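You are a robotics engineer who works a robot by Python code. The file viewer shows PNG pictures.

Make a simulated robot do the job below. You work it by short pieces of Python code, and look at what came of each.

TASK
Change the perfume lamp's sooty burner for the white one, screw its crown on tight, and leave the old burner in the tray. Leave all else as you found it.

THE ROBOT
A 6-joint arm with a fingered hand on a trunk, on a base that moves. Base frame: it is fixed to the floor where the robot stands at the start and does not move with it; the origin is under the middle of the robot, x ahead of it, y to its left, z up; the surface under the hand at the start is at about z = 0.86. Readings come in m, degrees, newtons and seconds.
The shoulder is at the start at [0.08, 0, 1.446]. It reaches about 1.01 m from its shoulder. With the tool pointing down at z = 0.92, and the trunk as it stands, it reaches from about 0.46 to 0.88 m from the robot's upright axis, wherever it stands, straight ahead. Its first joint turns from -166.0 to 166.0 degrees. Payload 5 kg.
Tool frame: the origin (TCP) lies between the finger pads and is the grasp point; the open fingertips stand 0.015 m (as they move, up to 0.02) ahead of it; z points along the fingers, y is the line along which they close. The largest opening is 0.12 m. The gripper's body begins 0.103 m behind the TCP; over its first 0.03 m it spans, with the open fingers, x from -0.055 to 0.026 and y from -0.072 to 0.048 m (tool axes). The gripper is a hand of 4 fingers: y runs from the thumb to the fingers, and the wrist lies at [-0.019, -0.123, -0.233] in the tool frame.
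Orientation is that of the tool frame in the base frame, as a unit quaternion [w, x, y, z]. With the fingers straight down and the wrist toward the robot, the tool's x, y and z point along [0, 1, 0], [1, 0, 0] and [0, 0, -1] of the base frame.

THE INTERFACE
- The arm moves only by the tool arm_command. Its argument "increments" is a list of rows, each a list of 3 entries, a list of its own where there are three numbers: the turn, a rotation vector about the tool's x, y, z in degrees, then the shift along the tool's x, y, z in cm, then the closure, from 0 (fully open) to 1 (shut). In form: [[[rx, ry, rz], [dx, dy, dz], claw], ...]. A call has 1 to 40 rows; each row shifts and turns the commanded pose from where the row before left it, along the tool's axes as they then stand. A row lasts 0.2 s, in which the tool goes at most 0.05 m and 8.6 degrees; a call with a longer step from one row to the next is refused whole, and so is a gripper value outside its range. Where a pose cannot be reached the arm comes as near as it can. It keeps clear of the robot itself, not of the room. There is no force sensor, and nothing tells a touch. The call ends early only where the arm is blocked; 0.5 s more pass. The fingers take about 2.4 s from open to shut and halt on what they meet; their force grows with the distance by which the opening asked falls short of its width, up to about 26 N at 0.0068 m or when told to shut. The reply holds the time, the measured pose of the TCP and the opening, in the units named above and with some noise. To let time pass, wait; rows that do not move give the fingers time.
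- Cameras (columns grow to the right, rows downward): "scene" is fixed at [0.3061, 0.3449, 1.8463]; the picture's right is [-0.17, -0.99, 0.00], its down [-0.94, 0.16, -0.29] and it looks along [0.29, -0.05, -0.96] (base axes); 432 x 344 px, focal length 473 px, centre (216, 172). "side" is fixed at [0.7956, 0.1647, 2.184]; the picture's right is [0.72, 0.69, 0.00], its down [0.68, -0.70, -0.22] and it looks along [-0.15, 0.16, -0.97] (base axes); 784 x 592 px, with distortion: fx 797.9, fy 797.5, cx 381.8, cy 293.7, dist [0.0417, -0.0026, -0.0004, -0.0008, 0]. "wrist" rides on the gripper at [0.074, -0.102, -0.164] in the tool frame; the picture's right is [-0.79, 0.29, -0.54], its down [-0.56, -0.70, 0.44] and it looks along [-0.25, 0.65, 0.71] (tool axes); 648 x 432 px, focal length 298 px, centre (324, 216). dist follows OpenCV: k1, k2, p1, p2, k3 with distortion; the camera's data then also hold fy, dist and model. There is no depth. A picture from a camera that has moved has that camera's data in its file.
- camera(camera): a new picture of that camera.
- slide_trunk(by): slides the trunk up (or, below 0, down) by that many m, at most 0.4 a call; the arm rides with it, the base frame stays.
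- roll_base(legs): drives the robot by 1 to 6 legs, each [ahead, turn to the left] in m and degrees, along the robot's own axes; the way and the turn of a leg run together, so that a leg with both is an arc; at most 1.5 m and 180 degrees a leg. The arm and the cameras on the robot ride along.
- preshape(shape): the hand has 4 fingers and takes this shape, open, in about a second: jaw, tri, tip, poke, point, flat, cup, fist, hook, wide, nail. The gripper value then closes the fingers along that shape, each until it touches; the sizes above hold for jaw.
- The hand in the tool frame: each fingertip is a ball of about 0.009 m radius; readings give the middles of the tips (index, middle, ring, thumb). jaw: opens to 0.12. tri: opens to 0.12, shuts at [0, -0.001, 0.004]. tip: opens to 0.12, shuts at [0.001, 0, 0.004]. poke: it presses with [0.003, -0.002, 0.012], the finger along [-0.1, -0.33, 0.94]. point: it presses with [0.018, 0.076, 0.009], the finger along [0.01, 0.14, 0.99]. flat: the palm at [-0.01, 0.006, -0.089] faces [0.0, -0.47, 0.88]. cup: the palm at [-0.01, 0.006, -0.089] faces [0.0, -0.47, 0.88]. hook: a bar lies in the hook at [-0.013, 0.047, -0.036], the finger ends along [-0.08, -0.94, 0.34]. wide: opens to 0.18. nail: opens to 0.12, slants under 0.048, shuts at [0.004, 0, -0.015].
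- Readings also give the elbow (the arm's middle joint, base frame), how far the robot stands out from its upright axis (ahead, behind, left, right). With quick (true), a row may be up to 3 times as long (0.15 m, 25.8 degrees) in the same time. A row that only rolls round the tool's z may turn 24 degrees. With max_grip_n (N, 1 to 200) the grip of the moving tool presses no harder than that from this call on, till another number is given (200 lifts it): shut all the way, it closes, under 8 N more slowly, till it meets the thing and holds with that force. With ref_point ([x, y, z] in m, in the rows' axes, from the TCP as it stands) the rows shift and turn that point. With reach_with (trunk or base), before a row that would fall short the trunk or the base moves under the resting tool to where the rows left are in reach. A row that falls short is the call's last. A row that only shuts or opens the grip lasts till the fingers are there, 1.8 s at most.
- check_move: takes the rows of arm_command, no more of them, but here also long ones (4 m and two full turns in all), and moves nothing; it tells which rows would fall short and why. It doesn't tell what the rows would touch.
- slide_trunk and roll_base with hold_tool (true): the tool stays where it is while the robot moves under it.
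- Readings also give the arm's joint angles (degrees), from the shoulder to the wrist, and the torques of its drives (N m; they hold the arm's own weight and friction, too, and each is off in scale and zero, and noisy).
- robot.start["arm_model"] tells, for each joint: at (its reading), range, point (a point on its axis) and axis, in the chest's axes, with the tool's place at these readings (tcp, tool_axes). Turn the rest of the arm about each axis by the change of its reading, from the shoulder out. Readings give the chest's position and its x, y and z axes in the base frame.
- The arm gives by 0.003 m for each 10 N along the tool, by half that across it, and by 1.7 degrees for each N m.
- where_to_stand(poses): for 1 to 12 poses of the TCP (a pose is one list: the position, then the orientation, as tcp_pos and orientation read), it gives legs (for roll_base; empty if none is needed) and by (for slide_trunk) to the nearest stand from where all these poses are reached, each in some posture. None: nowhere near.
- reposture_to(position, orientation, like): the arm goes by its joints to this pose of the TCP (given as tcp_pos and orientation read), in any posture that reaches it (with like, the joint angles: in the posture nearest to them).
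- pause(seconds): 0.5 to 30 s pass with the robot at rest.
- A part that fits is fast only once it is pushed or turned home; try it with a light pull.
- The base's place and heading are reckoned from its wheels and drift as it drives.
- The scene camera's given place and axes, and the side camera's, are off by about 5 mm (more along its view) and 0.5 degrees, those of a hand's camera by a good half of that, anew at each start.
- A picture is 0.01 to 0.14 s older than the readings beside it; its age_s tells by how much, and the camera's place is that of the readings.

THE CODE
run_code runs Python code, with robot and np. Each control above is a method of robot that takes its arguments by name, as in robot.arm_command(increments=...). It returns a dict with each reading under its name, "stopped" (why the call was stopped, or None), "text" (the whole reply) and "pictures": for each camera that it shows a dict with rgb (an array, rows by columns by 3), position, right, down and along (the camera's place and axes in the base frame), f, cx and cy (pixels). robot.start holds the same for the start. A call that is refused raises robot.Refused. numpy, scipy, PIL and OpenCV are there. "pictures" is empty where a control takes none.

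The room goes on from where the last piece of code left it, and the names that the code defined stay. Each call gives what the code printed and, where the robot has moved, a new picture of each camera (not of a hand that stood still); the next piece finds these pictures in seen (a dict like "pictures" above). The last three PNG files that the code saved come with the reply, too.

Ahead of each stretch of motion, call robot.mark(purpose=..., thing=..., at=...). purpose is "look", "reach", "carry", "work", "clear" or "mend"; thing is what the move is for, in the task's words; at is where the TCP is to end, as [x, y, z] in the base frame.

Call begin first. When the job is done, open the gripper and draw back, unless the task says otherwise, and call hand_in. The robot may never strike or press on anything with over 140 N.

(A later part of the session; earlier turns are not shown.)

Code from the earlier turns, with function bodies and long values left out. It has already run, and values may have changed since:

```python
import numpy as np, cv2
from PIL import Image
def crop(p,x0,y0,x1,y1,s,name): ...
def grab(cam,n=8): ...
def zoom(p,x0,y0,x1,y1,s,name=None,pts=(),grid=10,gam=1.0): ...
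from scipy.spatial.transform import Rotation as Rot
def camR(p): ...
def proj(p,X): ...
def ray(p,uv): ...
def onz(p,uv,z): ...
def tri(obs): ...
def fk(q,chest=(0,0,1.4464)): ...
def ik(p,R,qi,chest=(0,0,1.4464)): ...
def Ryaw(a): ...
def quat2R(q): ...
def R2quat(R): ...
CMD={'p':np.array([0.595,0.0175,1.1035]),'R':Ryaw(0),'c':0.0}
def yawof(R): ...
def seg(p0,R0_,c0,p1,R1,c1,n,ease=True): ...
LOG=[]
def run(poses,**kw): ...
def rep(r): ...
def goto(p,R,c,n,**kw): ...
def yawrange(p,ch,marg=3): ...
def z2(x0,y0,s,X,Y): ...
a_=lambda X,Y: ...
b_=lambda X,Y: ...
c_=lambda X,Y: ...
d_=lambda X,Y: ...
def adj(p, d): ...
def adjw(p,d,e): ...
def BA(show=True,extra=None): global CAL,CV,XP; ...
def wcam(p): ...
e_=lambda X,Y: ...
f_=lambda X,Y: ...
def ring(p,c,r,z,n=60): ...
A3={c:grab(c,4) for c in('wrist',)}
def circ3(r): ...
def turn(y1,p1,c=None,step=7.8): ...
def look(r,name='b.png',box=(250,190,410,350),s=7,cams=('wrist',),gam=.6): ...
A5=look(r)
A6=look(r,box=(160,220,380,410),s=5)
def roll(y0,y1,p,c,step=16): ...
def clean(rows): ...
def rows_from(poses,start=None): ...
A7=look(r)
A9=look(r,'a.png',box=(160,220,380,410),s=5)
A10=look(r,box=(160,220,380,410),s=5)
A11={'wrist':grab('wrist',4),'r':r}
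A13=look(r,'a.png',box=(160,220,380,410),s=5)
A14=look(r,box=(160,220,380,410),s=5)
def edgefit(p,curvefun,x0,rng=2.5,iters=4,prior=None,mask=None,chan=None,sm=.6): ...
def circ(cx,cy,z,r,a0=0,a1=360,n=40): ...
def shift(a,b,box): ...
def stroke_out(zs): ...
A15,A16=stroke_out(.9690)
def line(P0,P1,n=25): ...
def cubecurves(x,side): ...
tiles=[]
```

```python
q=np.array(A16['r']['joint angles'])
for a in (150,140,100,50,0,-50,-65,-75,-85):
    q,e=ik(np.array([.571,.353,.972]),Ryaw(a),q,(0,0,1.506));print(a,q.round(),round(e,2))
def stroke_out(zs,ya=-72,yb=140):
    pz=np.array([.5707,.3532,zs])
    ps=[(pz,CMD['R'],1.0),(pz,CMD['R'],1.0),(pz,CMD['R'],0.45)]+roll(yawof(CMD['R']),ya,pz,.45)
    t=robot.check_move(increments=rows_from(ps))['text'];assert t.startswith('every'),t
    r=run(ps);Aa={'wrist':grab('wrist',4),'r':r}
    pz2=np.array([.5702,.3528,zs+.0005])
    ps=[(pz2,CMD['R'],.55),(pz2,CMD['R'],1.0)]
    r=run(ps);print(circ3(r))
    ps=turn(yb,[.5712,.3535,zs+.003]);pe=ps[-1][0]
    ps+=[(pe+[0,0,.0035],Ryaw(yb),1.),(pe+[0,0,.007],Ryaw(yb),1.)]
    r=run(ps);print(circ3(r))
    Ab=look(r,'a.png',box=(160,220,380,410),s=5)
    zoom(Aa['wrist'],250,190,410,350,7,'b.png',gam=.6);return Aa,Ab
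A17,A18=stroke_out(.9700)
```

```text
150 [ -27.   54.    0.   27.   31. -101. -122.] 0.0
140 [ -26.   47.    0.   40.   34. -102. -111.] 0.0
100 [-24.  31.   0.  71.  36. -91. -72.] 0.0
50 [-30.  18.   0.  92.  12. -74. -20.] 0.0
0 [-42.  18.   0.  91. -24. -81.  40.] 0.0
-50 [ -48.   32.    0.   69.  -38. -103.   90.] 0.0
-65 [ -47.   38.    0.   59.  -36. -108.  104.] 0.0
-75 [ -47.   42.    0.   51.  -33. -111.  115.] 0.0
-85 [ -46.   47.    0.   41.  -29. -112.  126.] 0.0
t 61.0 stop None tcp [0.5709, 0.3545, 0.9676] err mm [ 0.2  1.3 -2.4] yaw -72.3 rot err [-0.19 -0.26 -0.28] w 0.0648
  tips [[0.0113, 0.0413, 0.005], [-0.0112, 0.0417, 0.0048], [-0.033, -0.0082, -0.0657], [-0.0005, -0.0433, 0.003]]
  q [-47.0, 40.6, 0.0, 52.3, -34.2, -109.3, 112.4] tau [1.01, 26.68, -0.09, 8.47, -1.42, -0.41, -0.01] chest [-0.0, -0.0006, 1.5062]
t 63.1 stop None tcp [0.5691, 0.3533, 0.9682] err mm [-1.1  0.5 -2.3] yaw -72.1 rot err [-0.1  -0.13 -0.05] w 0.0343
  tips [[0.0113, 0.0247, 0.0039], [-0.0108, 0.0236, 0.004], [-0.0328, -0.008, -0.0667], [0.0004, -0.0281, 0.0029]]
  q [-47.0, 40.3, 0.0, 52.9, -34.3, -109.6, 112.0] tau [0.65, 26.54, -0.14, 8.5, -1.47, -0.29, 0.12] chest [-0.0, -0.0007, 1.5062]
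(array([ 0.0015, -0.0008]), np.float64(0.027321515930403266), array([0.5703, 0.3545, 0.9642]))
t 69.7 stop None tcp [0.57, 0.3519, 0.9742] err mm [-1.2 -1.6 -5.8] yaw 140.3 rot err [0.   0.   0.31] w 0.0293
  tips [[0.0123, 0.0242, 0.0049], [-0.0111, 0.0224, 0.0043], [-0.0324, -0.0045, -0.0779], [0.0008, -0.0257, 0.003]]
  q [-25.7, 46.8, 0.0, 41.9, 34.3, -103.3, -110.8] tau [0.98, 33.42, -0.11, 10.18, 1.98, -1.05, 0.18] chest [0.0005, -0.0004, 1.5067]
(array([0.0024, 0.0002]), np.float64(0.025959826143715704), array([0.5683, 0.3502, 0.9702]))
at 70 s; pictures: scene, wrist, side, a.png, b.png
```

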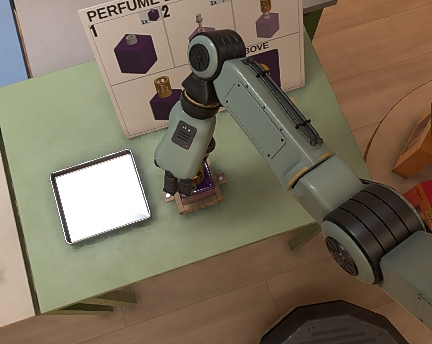

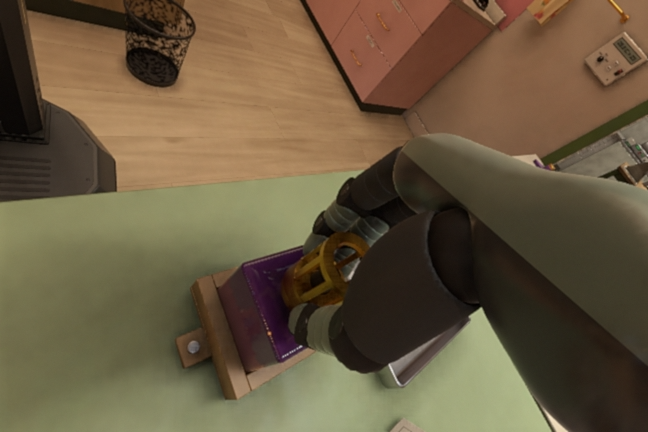

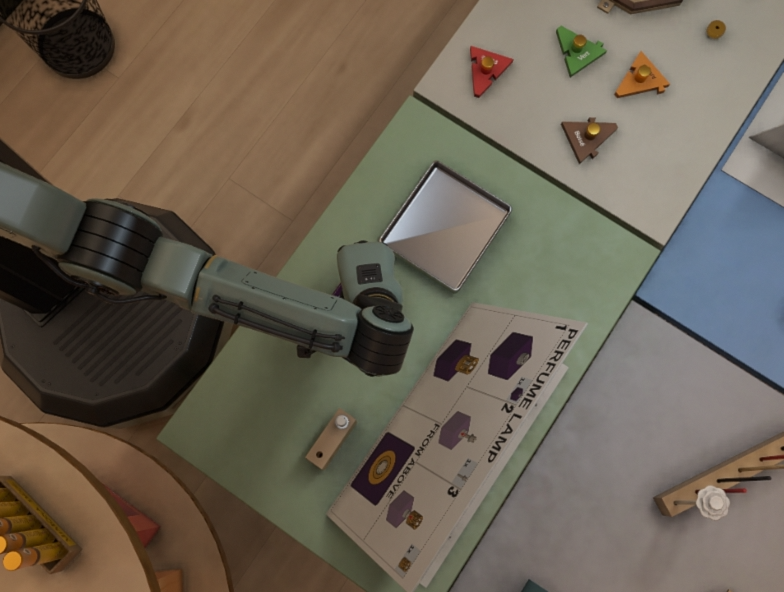

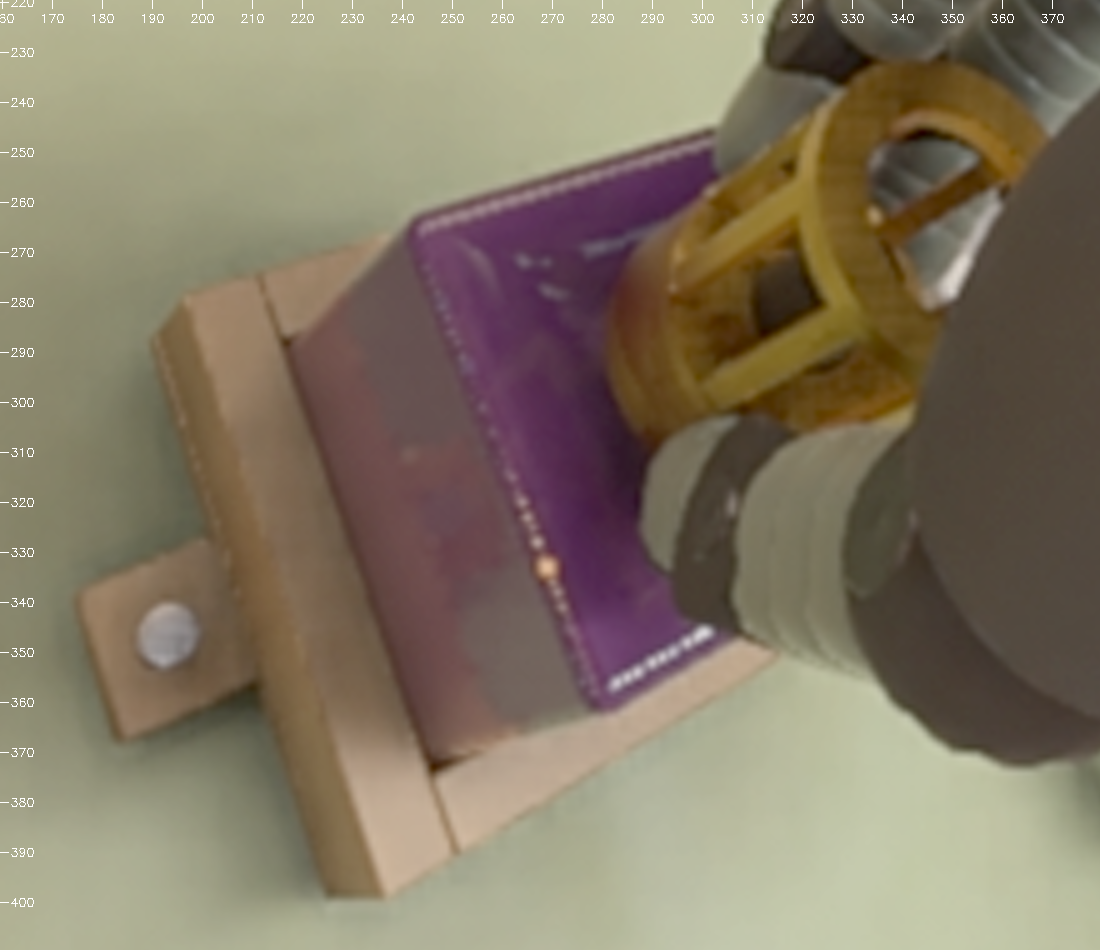

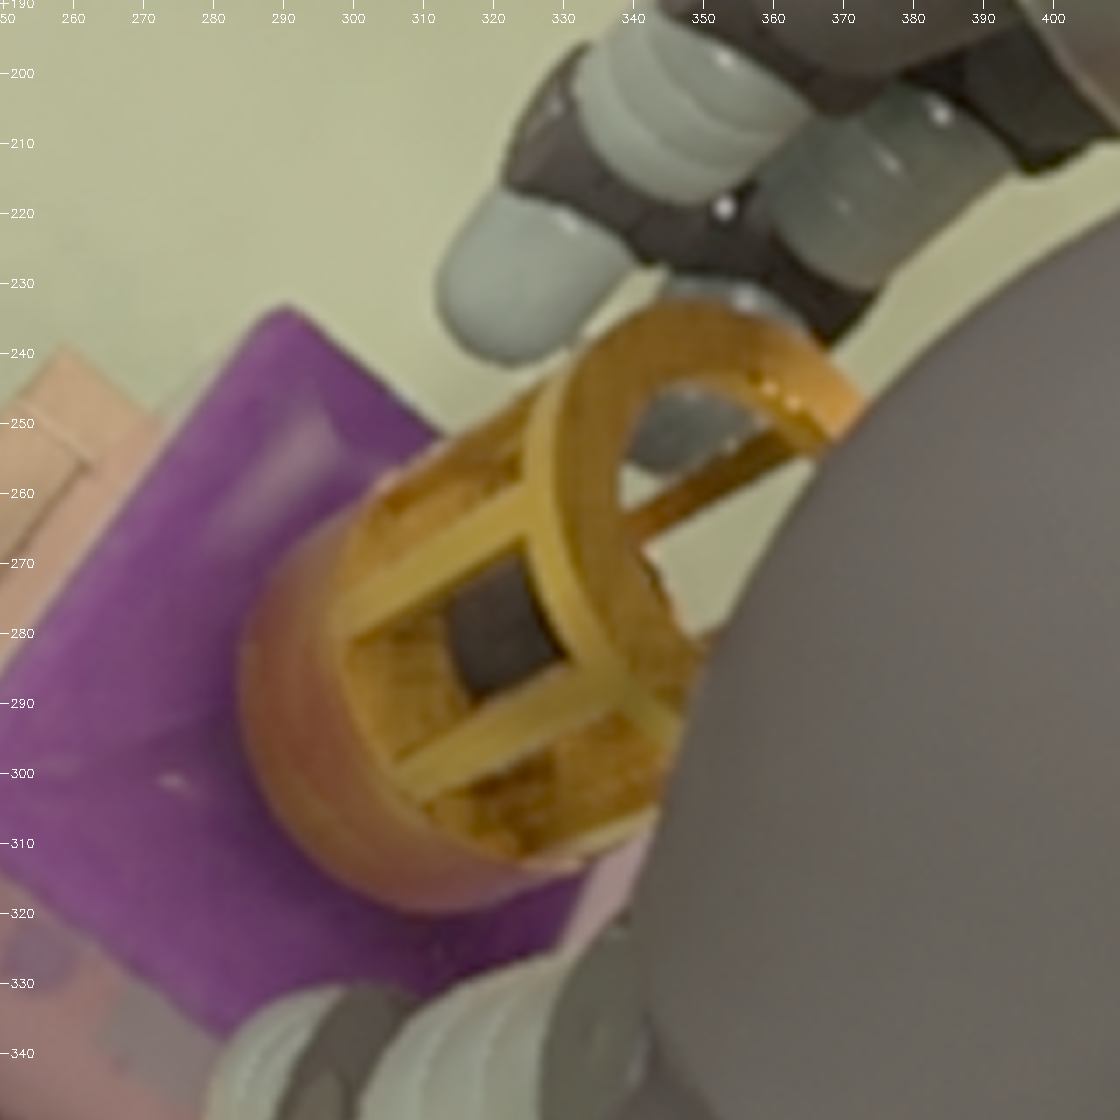

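```python
def stroke_out(zs,ya=-72,yb=140):
    pz=np.array([.5707,.3532,zs])
    ps=[(pz,CMD['R'],1.0),(pz,CMD['R'],1.0),(pz,CMD['R'],0.5)]+roll(yawof(CMD['R']),ya,pz,.5)
    r=run(ps);Aa={'wrist':grab('wrist',4),'r':r}
    pz2=np.array([.5712,.3530,zs+.0015])
    ps=[(pz2,CMD['R'],.6),(pz2,CMD['R'],1.0)]
    r=run(ps);print(circ3(r))
    ps=turn(yb,[.5712,.3540,zs+.003]);pe=ps[-1][0]
    ps+=[(pe+[0,0,.0035],Ryaw(yb),1.),(pe+[0,0,.007],Ryaw(yb),1.)]
    r=run(ps);print(circ3(r))
    Ab=look(r,'a.png',box=(160,220,380,410),s=5)
    zoom(Aa['wrist'],250,190,410,350,7,'b.png',gam=.6);return Aa,Ab
A19,A20=stroke_out(.9710)
```

```text
t 75.0 stop None tcp [0.5697, 0.3523, 0.9693] err mm [-1.  -0.9 -1.7] yaw -71.9 rot err [-0.19 -0.26  0.06] w 0.0596
  tips [[0.0116, 0.0392, 0.0046], [-0.0121, 0.0391, 0.0045], [-0.0327, -0.0081, -0.0663], [0.0002, -0.0412, 0.0032]]
  q [-47.0, 40.2, 0.0, 53.2, -34.5, -109.7, 111.9] tau [0.86, 26.61, -0.34, 7.77, -1.44, -0.34, -0.01] chest [-0.0002, 0.0004, 1.5062]
t 77.1 stop None tcp [0.5713, 0.3515, 0.9704] err mm [ 0.1 -1.5 -2.1] yaw -71.7 rot err [-0.3  -0.28  0.3 ] w 0.0295
  tips [[0.0106, 0.023, 0.0047], [-0.0108, 0.0239, 0.0047], [-0.0332, -0.0072, -0.0725], [0.0001, -0.0272, 0.0034]]
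  q [-47.0, 40.3, 0.0, 53.2, -34.5, -109.8, 111.4] tau [1.02, 26.52, -0.14, 8.66, -1.3, -0.2, 0.07] chest [-0.0001, 0.0002, 1.5063]
(array([-0.0011, -0.0007]), np.float64(0.026480802678368918), array([0.57  , 0.3518, 0.9664]))
t 83.7 stop None tcp [0.5711, 0.3508, 0.979] err mm [-0.1 -3.2 -2. ] yaw 140.1 rot err [-0.1   0.21  0.05] w 0.0267
  tips [[0.0106, 0.023, 0.0047], [-0.0118, 0.0219, 0.0047], [-0.0326, -0.0051, -0.0775], [-0.0002, -0.0265, 0.0028]]
  q [-25.7, 46.9, 0.0, 42.0, 34.3, -103.6, -110.5] tau [1.75, 33.01, -0.22, 9.95, 1.77, -1.01, 0.2] chest [0.0014, -0.0004, 1.5062]
(array([ 0.0005, -0.0007]), np.float64(0.02577764522721341), array([0.5713, 0.3499, 0.975 ]))
at 84 s; pictures: scene, wrist, side, a.png, b.png
```

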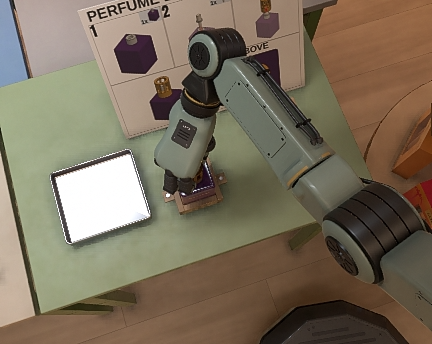

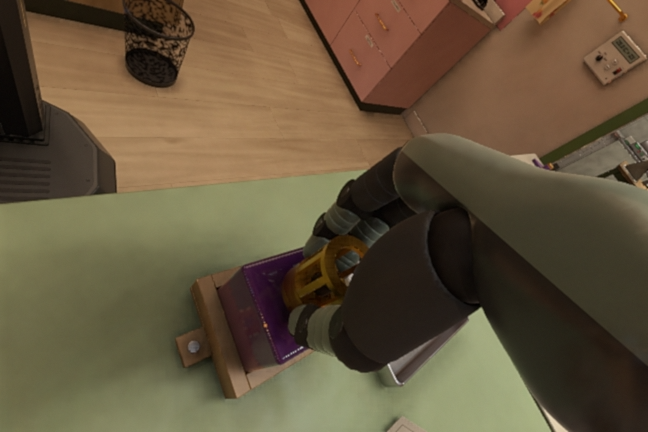

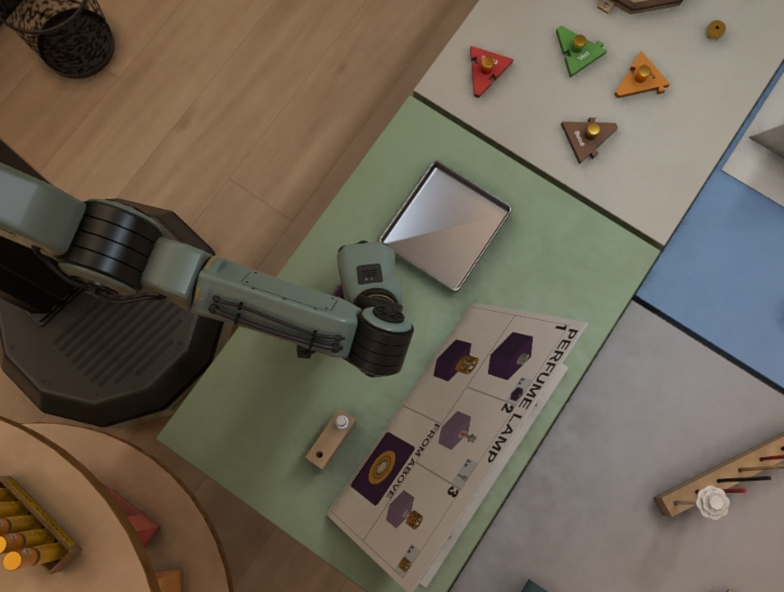

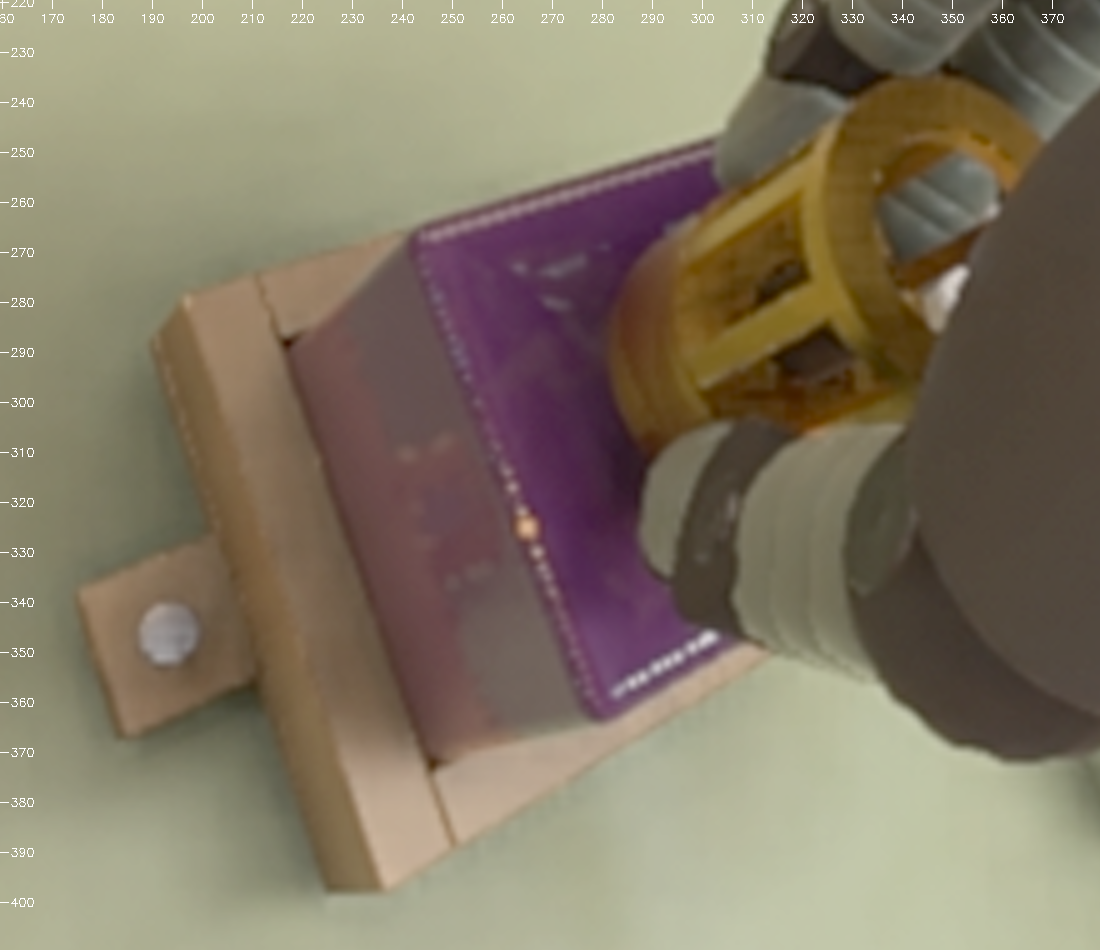

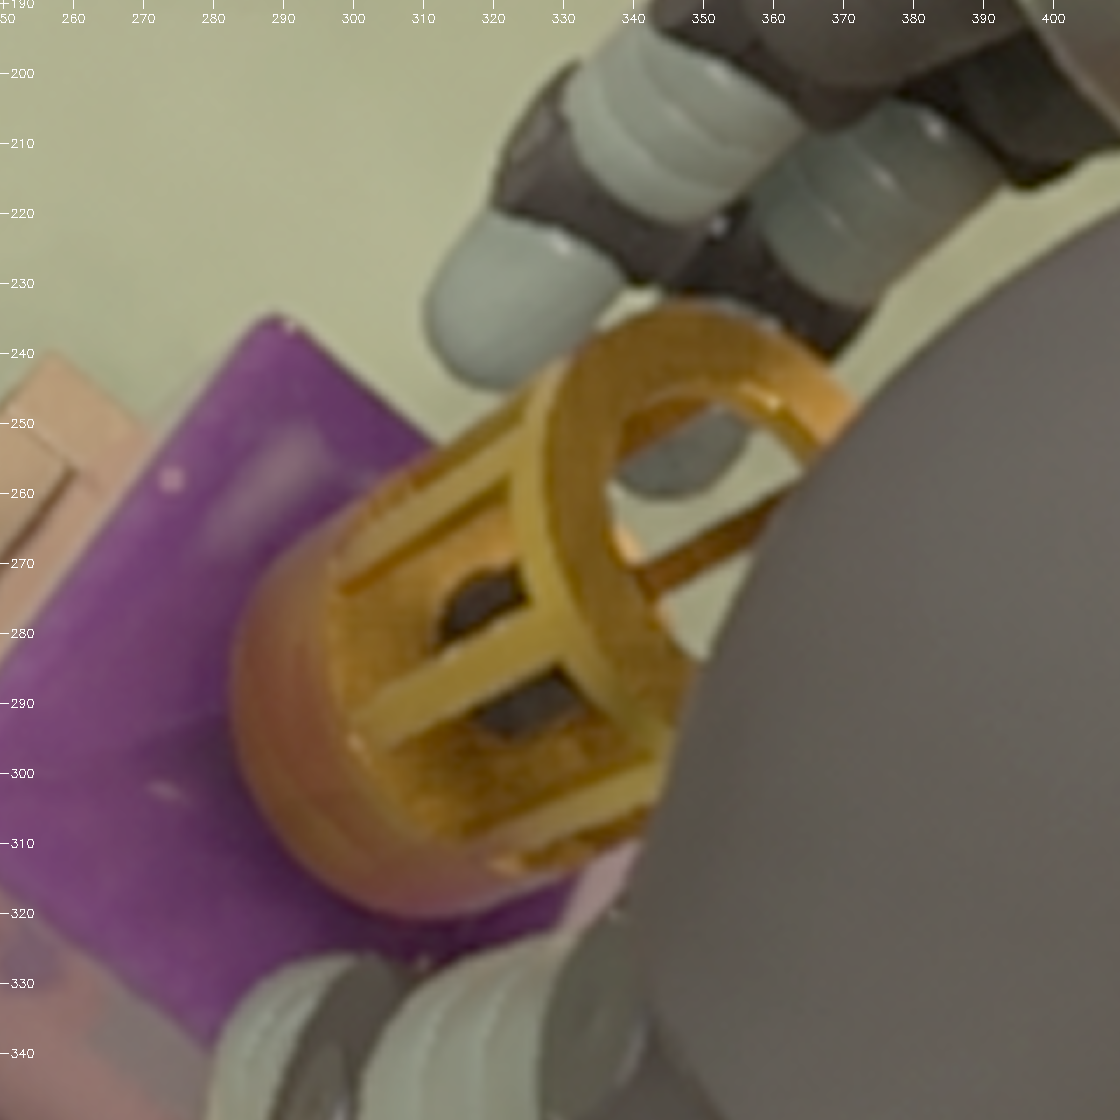

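```python
def fkr(r):
    C=np.array(r['chest axes']).T;p,R,_=fk(np.array(r['joint angles']),np.zeros(3));return C@p+np.array(r['chest position']),C@R
for cm,r in LOG:
    p,R=fkr(r);p2,_,_=fk(np.array(r['joint angles']),np.array([0.0005,0.0005,1.5062]))
    print(r['clock'],'yaw %4.0f'%yawof(cm['R']),'cmd',cm['p'],'read-cmd',np.round((np.array(r['tcp_pos'])-cm['p'])*1e3,1),'fk-cmd',np.round((p2-cm['p'])*1e3,1),np.round(Rot.from_matrix(R@cm['R'].T).as_rotvec(degrees=True),2),r['joint torques'][1],r['joint torques'][3],r['joint torques'][5])
p=wcam(A20['wrist']);B=XP['boltR']
for d in np.eye(3):print(proj(p,B-d*1e-3)-proj(p,B))
```

```text
0.9 yaw    0 cmd [0.595  0.0175 1.1035] read-cmd [ 0.1 -0.6 -0.3] fk-cmd [ 0.8  1.  60.6] [-0.07 -0.11  0.05] 17.59 7.57 1.67
2.2 yaw    0 cmd [0.595  0.0175 1.1635] read-cmd [-0.2 -0.6 -1.2] fk-cmd [ 0.5  1.  -1.4] [-0.07 -0.02  0.05] 17.83 7.27 1.48
4.2 yaw  -25 cmd [0.578 0.26  1.095] read-cmd [-0.5  2.5 -1.1] fk-cmd [-0.5  3.  -1.2] [-0.24 -0.07 -0.01] 19.49 8.6 1.33
5.7 yaw  -50 cmd [0.568 0.355 1.035] read-cmd [-2.1  0.1  1.3] fk-cmd [-2.5 -0.4  0.8] [-0.33 -0.11 -0.02] 23.58 8.53 0.29
7.1 yaw  -50 cmd [0.5715 0.3546 0.965 ] read-cmd [-1.4 -0.5 -0.2] fk-cmd [-1.2 -0.3 -0.7] [-0.3  -0.02  0.11] 23.42 9.46 0.23
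9.2 yaw  -50 cmd [0.5715 0.3546 0.965 ] read-cmd [-1.  -0.7 -0.1] fk-cmd [-0.3 -0.   0.1] [-0.23 -0.21  0.15] 23.73 8.99 0.14
14.7 yaw  140 cmd [0.5707 0.3537 0.9668] read-cmd [ 0.8  0.2 -1.9] fk-cmd [ 0.1  0.6 -1.1] [ 0.1   0.29 -0.07] 30.55 10.02 0.35
15.5 yaw  140 cmd [0.5707 0.3537 0.9728] read-cmd [ 1.2  1.4 -3.2] fk-cmd [ 0.2  0.9 -3.4] [-0.26  0.28 -0.33] 33.96 10.18 -0.85
20.6 yaw  -50 cmd [0.571 0.354 0.966] read-cmd [0.4 2.6 0.8] fk-cmd [1.9 2.  1. ] [ 0.28 -0.48 -0.09] 24.28 8.8 0.17
22.7 yaw  -50 cmd [0.571  0.3528 0.966 ] read-cmd [1.3 0.5 0.3] fk-cmd [1.6 2.1 0.3] [ 0.2  -0.21  0.14] 24.4 9.73 0.2
28.4 yaw  140 cmd [0.5707 0.3537 0.9692] read-cmd [-0.6 -1.  -1.8] fk-cmd [ 0.6  0.9 -1.6] [0.04 0.09 0.37] 31.65 9.42 0.23
29.0 yaw  140 cmd [0.5707 0.3537 0.9752] read-cmd [-0.6  0.  -4.3] fk-cmd [ 0.6 -0.3 -4. ] [-0.1   0.17  0.09] 33.74 10.23 -0.88
34.0 yaw  -50 cmd [0.5707 0.3532 0.968 ] read-cmd [-1.1  0.1 -0.2] fk-cmd [ 0.5  0.5 -0.5] [ 0.12 -0.08 -0.08] 23.92 8.23 0.15
36.1 yaw  -50 cmd [0.57   0.3525 0.968 ] read-cmd [ 1.4  0.7 -1.8] fk-cmd [ 1.2  1.2 -1.1] [0.02 0.03 0.14] 25.2 8.99 0.23
41.7 yaw  140 cmd [0.571  0.3537 0.9715] read-cmd [-0.7 -0.1 -2.8] fk-cmd [ 1.4  0.2 -2.2] [-0.01  0.11  0.31] 32.15 10.0 -0.32
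42.4 yaw  140 cmd [0.571  0.3537 0.9775] read-cmd [ 0.6  1.2 -5. ] fk-cmd [ 0.2  0.2 -4.7] [-0.26  0.23  0.22] 34.53 10.33 -0.87
47.5 yaw  -50 cmd [0.5707 0.3532 0.969 ] read-cmd [ 0.5 -1.3 -1.8] fk-cmd [ 1.7 -0.3 -1.2] [ 0.11 -0.22 -0.14] 24.39 8.95 0.26
49.6 yaw  -50 cmd [0.57   0.3525 0.9695] read-cmd [ 1.  -0.3 -1.4] fk-cmd [ 1.4  0.6 -0.7] [-0.19  0.02  0.08] 24.77 9.32 0.41
55.7 yaw  140 cmd [0.5707 0.3535 0.978 ] read-cmd [-1.4 -0.6 -4.4] fk-cmd [-0.8 -0.4 -4. ] [ 0.1  -0.14  0.02] 32.88 10.48 -0.88
61.0 yaw  -72 cmd [0.5707 0.3532 0.97  ] read-cmd [ 0.2  1.3 -2.4] fk-cmd [ 1.   0.8 -1.5] [-0.12 -0.37 -0.13] 26.68 8.47 -0.41
63.1 yaw  -72 cmd [0.5702 0.3528 0.9705] read-cmd [-1.1  0.5 -2.3] fk-cmd [ 0.4 -0.1 -1.7] [-0.21 -0.25  0.01] 26.54 8.5 -0.29
69.7 yaw  140 cmd [0.5712 0.3535 0.98  ] read-cmd [-1.2 -1.6 -5.8] fk-cmd [-0.8 -1.7 -3.5] [ 0.07 -0.03  0.19] 33.42 10.18 -1.05
75.0 yaw  -72 cmd [0.5707 0.3532 0.971 ] read-cmd [-1.  -0.9 -1.7] fk-cmd [ 0.3 -1.  -1.2] [-0.29 -0.42  0.03] 26.61 7.77 -0.34
77.1 yaw  -72 cmd [0.5712 0.353  0.9725] read-cmd [ 0.1 -1.5 -2.1] fk-cmd [-0.3 -0.4 -1.7] [-0.36 -0.14  0.37] 26.52 8.66 -0.2
83.7 yaw  140 cmd [0.5712 0.354  0.981 ] read-cmd [-0.1 -3.2 -2. ] fk-cmd [-0.8 -2.4 -2.7] [-0.09  0.12  0.12] 33.01 9.95 -1.01
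[-0.1794 -1.2838]
[-1.2971  0.3479]
[-0.2971  0.1743]
at 84 s; pictures: none, as the robot has not moved
```

```python
print(tri([(CV['w2'],(173.5,303.7)),(CV['w1'],(75.7,296.3)),(CV['sc'],(166,170.3)),(CV['sd'],(400,295))]))
r=goto(CMD['p']+[0,0.001,.008],CMD['R'],1.0,3)
A21=look(r,box=(160,220,380,410),s=5);print(fkr(r)[0])
```

```text
(array([0.6103, 0.4094, 0.8851]), [array([-0.2,  0. ]), array([ 0.8, -0.1]), array([-0.2,  0. ]), array([-0.1, -0.1])])
t 84.8 stop None tcp [0.5721, 0.352, 0.9897] err mm [ 0.9 -3.   0.7] yaw 140.1 rot err [-0.1   0.21  0.05] w 0.0267
  tips [[0.0106, 0.023, 0.0047], [-0.0118, 0.0219, 0.0047], [-0.0326, -0.0051, -0.0775], [-0.0002, -0.0265, 0.0028]]
  q [-25.7, 46.8, 0.0, 44.1, 34.6, -105.2, -109.2] tau [2.13, 33.66, -0.08, 10.29, 1.89, -0.88, 0.14] chest [0.0017, -0.0002, 1.5062]
[0.5722 0.3511 0.989 ]
at 85 s; pictures: scene, wrist, side, b.png
```

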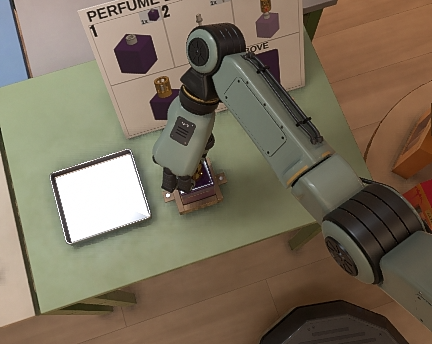

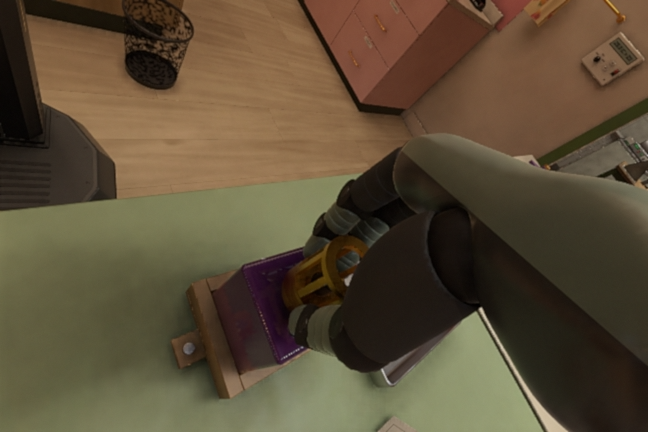

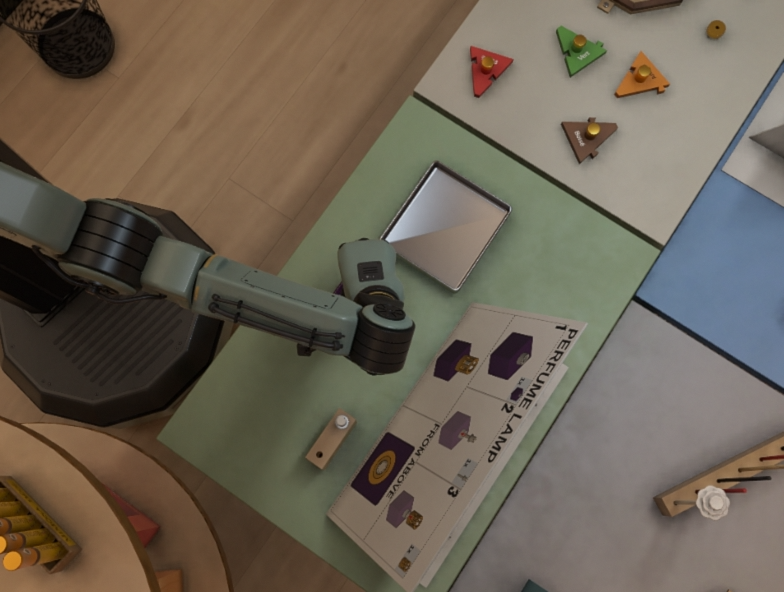

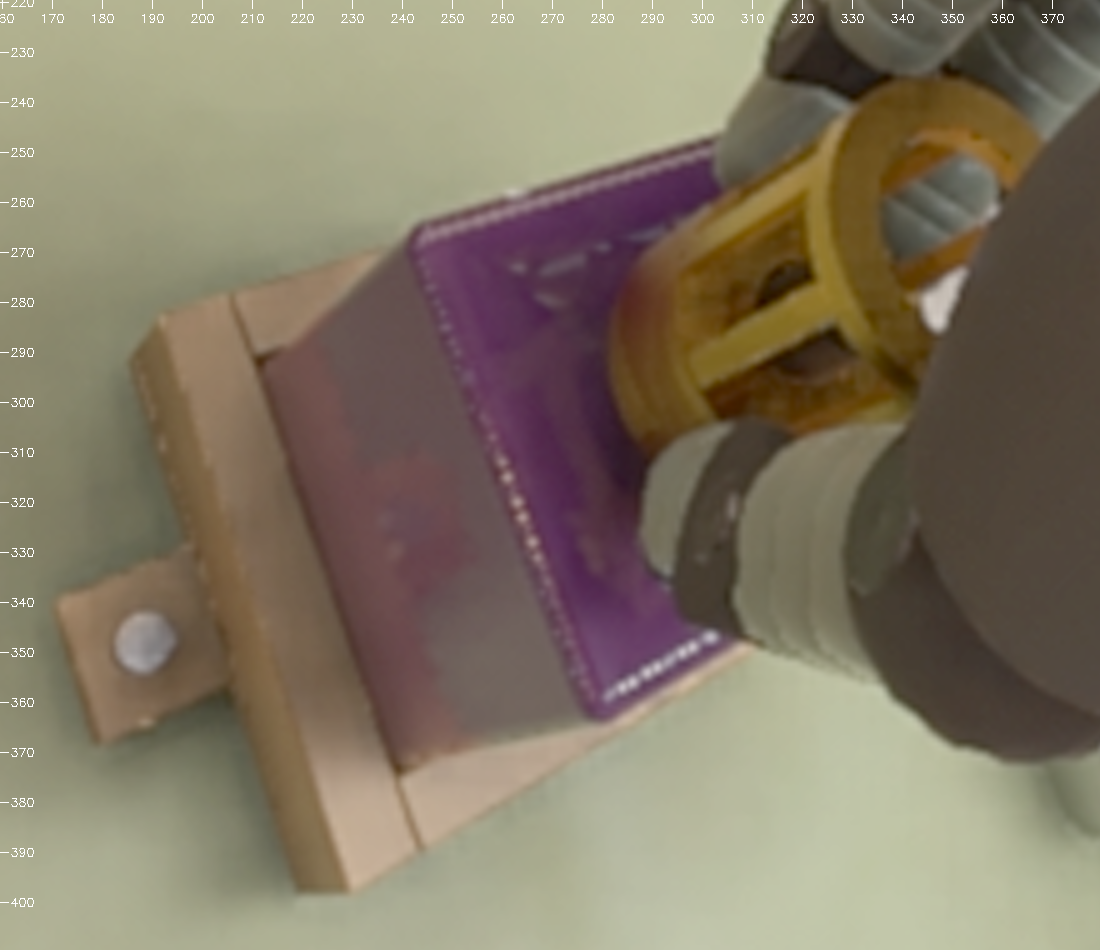

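```python
def stroke_out(zs,ya=-80,yb=142,nl=2):
    pz=np.array([.5707,.3535,zs])
    ps=seg(CMD['p'],CMD['R'],1.,pz,CMD['R'],1.,nl)+[(pz,CMD['R'],1.0),(pz,CMD['R'],0.5)]+roll(yawof(CMD['R']),ya,pz,.5)
    t=robot.check_move(increments=rows_from(ps))['text'];assert t.startswith('every'),t
    r=run(ps);Aa={'wrist':grab('wrist',4),'r':r}
    pz2=np.array([.5712,.3533,zs+.0015])
    ps=[(pz2,CMD['R'],.6),(pz2,CMD['R'],1.0)]
    r=run(ps);print(circ3(r))
    ps=turn(yb,[.5712,.3543,zs+.003]);pe=ps[-1][0]
    ps+=[(pe+[0,0,.004],Ryaw(yb),1.),(pe+[0,0,.008],Ryaw(yb),1.)]
    r=run(ps);print(circ3(r),fkr(r)[0])
    Ab=look(r,'a.png',box=(160,220,380,410),s=5)
    zoom(Aa['wrist'],250,190,410,350,7,'b.png',gam=.6);return Aa,Ab
A22,A23=stroke_out(.9715,nl=4)
```

```text
t 90.8 stop None tcp [0.5699, 0.35, 0.9724] err mm [-0.8 -3.5  0.9] yaw -80.0 rot err [-0.22 -0.13 -0.02] w 0.0589
  tips [[0.0112, 0.0377, 0.0054], [-0.0118, 0.0389, 0.0048], [-0.033, -0.008, -0.0655], [-0.0002, -0.0402, 0.0043]]
  q [-46.2, 43.6, 0.0, 47.3, -31.6, -111.6, 119.8] tau [0.74, 27.04, -0.37, 7.51, -1.37, -0.57, -0.07] chest [0.0009, -0.0009, 1.5062]
t 92.7 stop None tcp [0.57, 0.3499, 0.9725] err mm [-1.2 -3.4 -0.5] yaw -79.7 rot err [-0.1  -0.12  0.33] w 0.0301
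  tips [[0.011, 0.0221, 0.0055], [-0.0121, 0.0221, 0.0044], [-0.0333, -0.0084, -0.071], [-0.0013, -0.0284, 0.0031]]
  q [-46.2, 43.4, 0.0, 47.8, -31.8, -111.7, 119.4] tau [1.16, 27.16, -0.16, 8.75, -1.52, -0.62, 0.09] chest [0.001, -0.0007, 1.5062]
(array([-0.0006, -0.0018]), np.float64(0.026575832556128276), array([0.5691, 0.3516, 0.9685]))
t 99.5 stop None tcp [0.5702, 0.3511, 0.981] err mm [-1.  -3.2 -1.5] yaw 142.4 rot err [0.36 0.05 0.36] w 0.0267
  tips [[0.0115, 0.0235, 0.0052], [-0.0112, 0.0209, 0.0041], [-0.0326, -0.0048, -0.0784], [0.0, -0.0267, 0.0029]]
  q [-25.9, 47.4, 0.0, 41.5, 34.0, -104.6, -112.5] tau [0.92, 33.35, 0.01, 9.65, 1.75, -1.05, 0.21] chest [0.0017, -0.0004, 1.5062]
(array([ 0.0028, -0.0009]), np.float64(0.025927605235107835), array([0.5692, 0.3483, 0.977 ])) [0.5703 0.3501 0.9807]
at 99 s; pictures: scene, wrist, side, a.png, b.png
```

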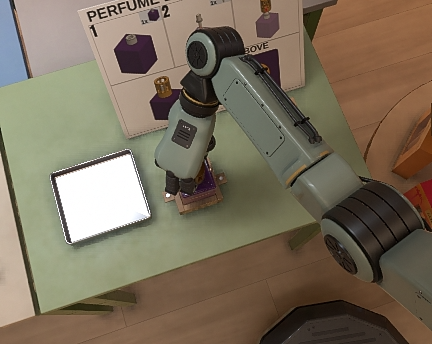

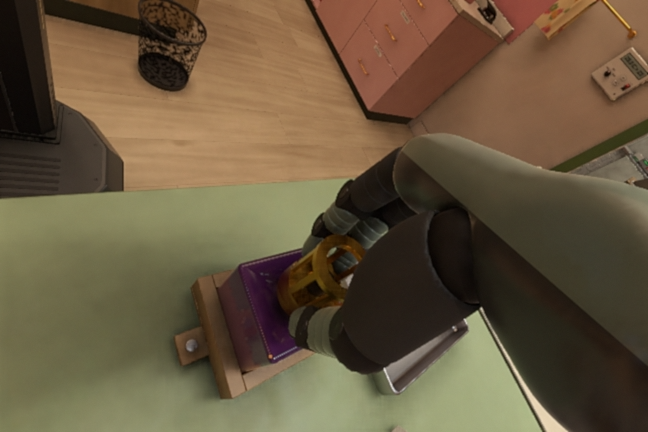

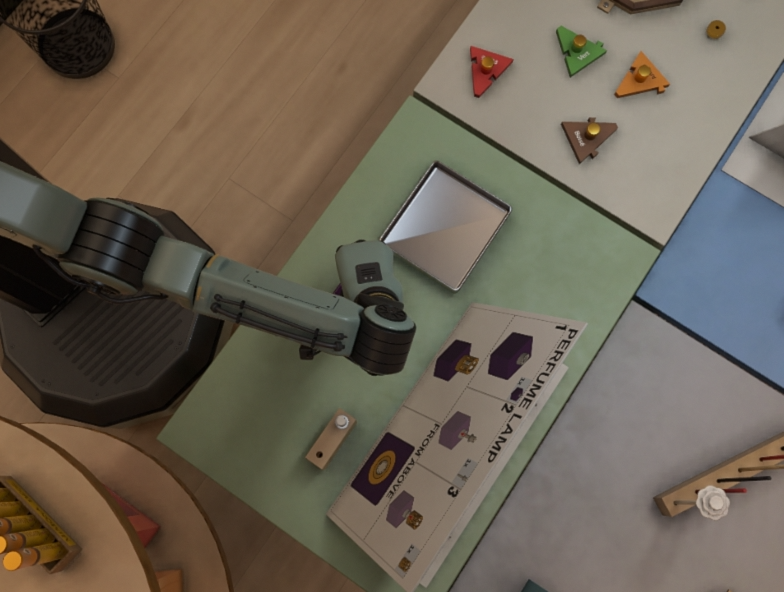

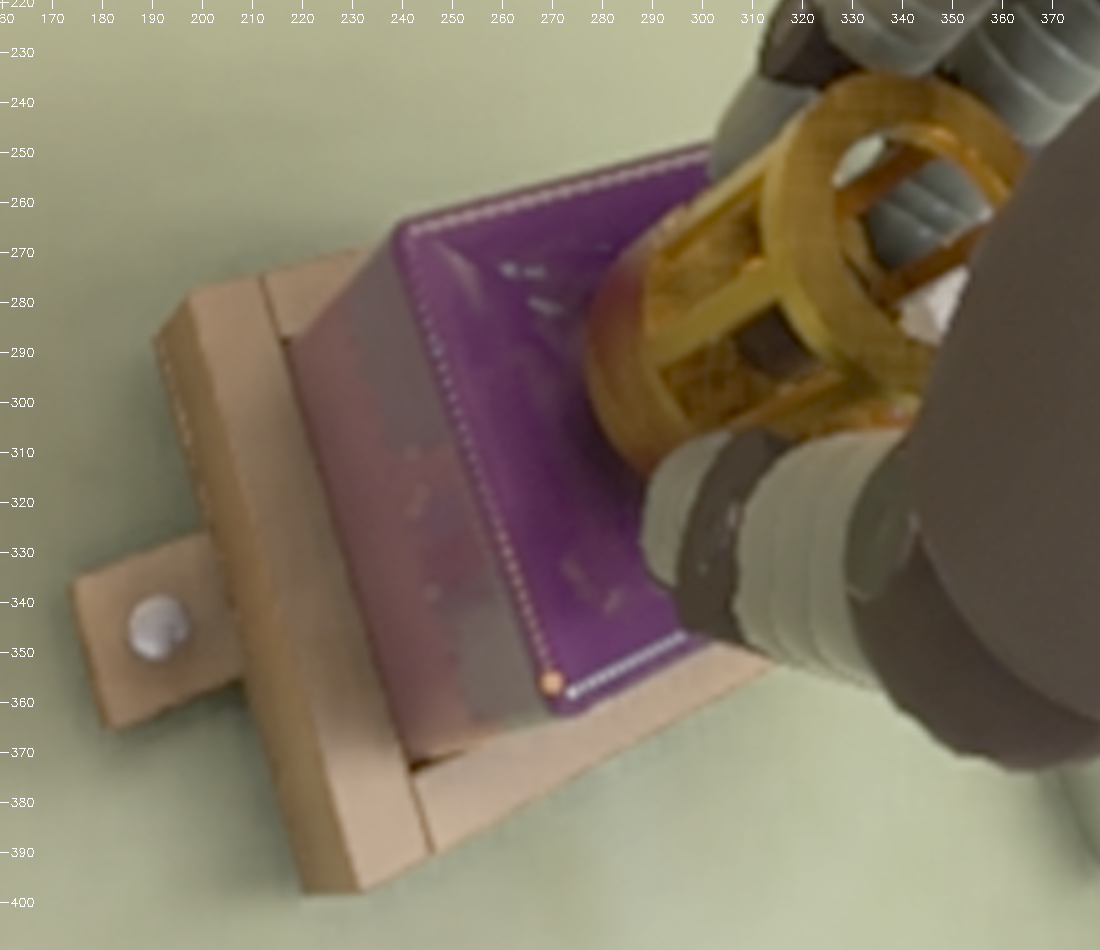

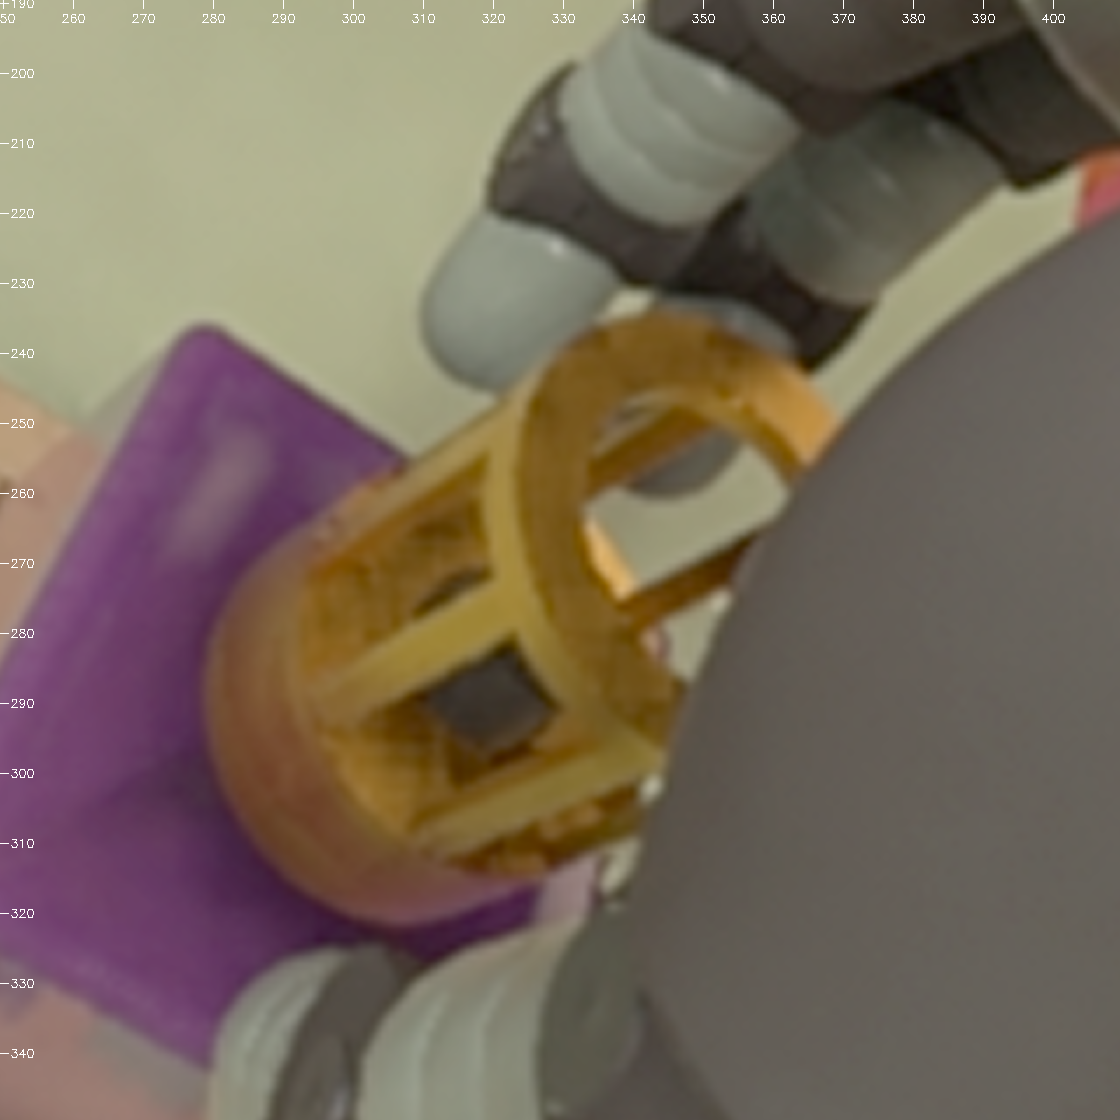

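```python
def cube2(x):
    cx,cy,yaw=x;z=.941;h=.034
    Rz=Rot.from_euler('z',yaw).as_matrix();C=np.array([cx,cy,z]);f=lambda a,b,c=0:C+Rz@np.array([a,b,c])
    L=[line(f(h,.028),f(h,-.028),30),line(f(.028,-h),f(.016,-h),12)]
    return np.vstack([l[0] for l in L]),np.vstack([l[1] for l in L])
def ringc(cx,cy,z,az):
    L=[circ(cx,cy,z,.0197,az+115,az+175,25),circ(cx,cy,z,.0128,az+20,az+150,40)]
    return np.vstack([l[0] for l in L]),np.vstack([l[1] for l in L])
tiles=[]
for nm,A in [('0',A3),('1',A7),('2',A11),('3',A15),('4',A17),('5',A19),('6',A22)]:
    p=wcam(A['wrist'])
    x,e,tg,uv=edgefit(p,cube2,[.571,.353,np.radians(9.5)],rng=5,iters=5)
    cam=np.array(p['position']);az=np.degrees(np.arctan2(cam[1]-x[1],cam[0]-x[0]))
    y,e2,tg2,uv2=edgefit(p,lambda y:ringc(x[0]+y[1],x[1]+y[2],y[0],az),[1.003+.001*int(nm),0,0],rng=3,iters=4,prior=[1,.0003,.0003])
    print(nm,x[:2],np.degrees(x[2]).round(2),round(e,2),'ring',y,round(e2,2))
    if nm in('0','3','6'):tiles.append(zoom(p,240,220,380,330,4.5,gam=.6,pts=list(uv)+list(uv2)+[tuple(q)+((255,0,0),) for q in np.vstack([tg,tg2])]))
Image.fromarray(np.hstack(tiles)).save('a.png')
zoom(A23['wrist'],265,225,375,325,11,'b.png',gam=.5);
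```

```text
0 [0.5703 0.3523] 9.28 0.1 ring [1.0029 0.     0.    ] 0.01
1 [0.5722 0.3537] 9.3 0.1 ring [1.0038 0.     0.    ] 0.01
2 [0.5715 0.3519] 9.82 0.1 ring [1.0066 0.     0.    ] 0.03
3 [0.5724 0.3516] 9.58 0.09 ring [ 1.0049 -0.0001  0.    ] 0.08
4 [0.5721 0.3526] 9.64 0.0 ring [ 1.0064  0.     -0.    ] 0.01
5 [0.5719 0.351 ] 9.51 0.01 ring [ 1.0035 -0.0001  0.    ] 0.11
6 [0.5733 0.352 ] 9.3 0.0 ring [ 1.0107 -0.0001  0.0001] 0.23
at 99 s; pictures: a.png, b.png
```

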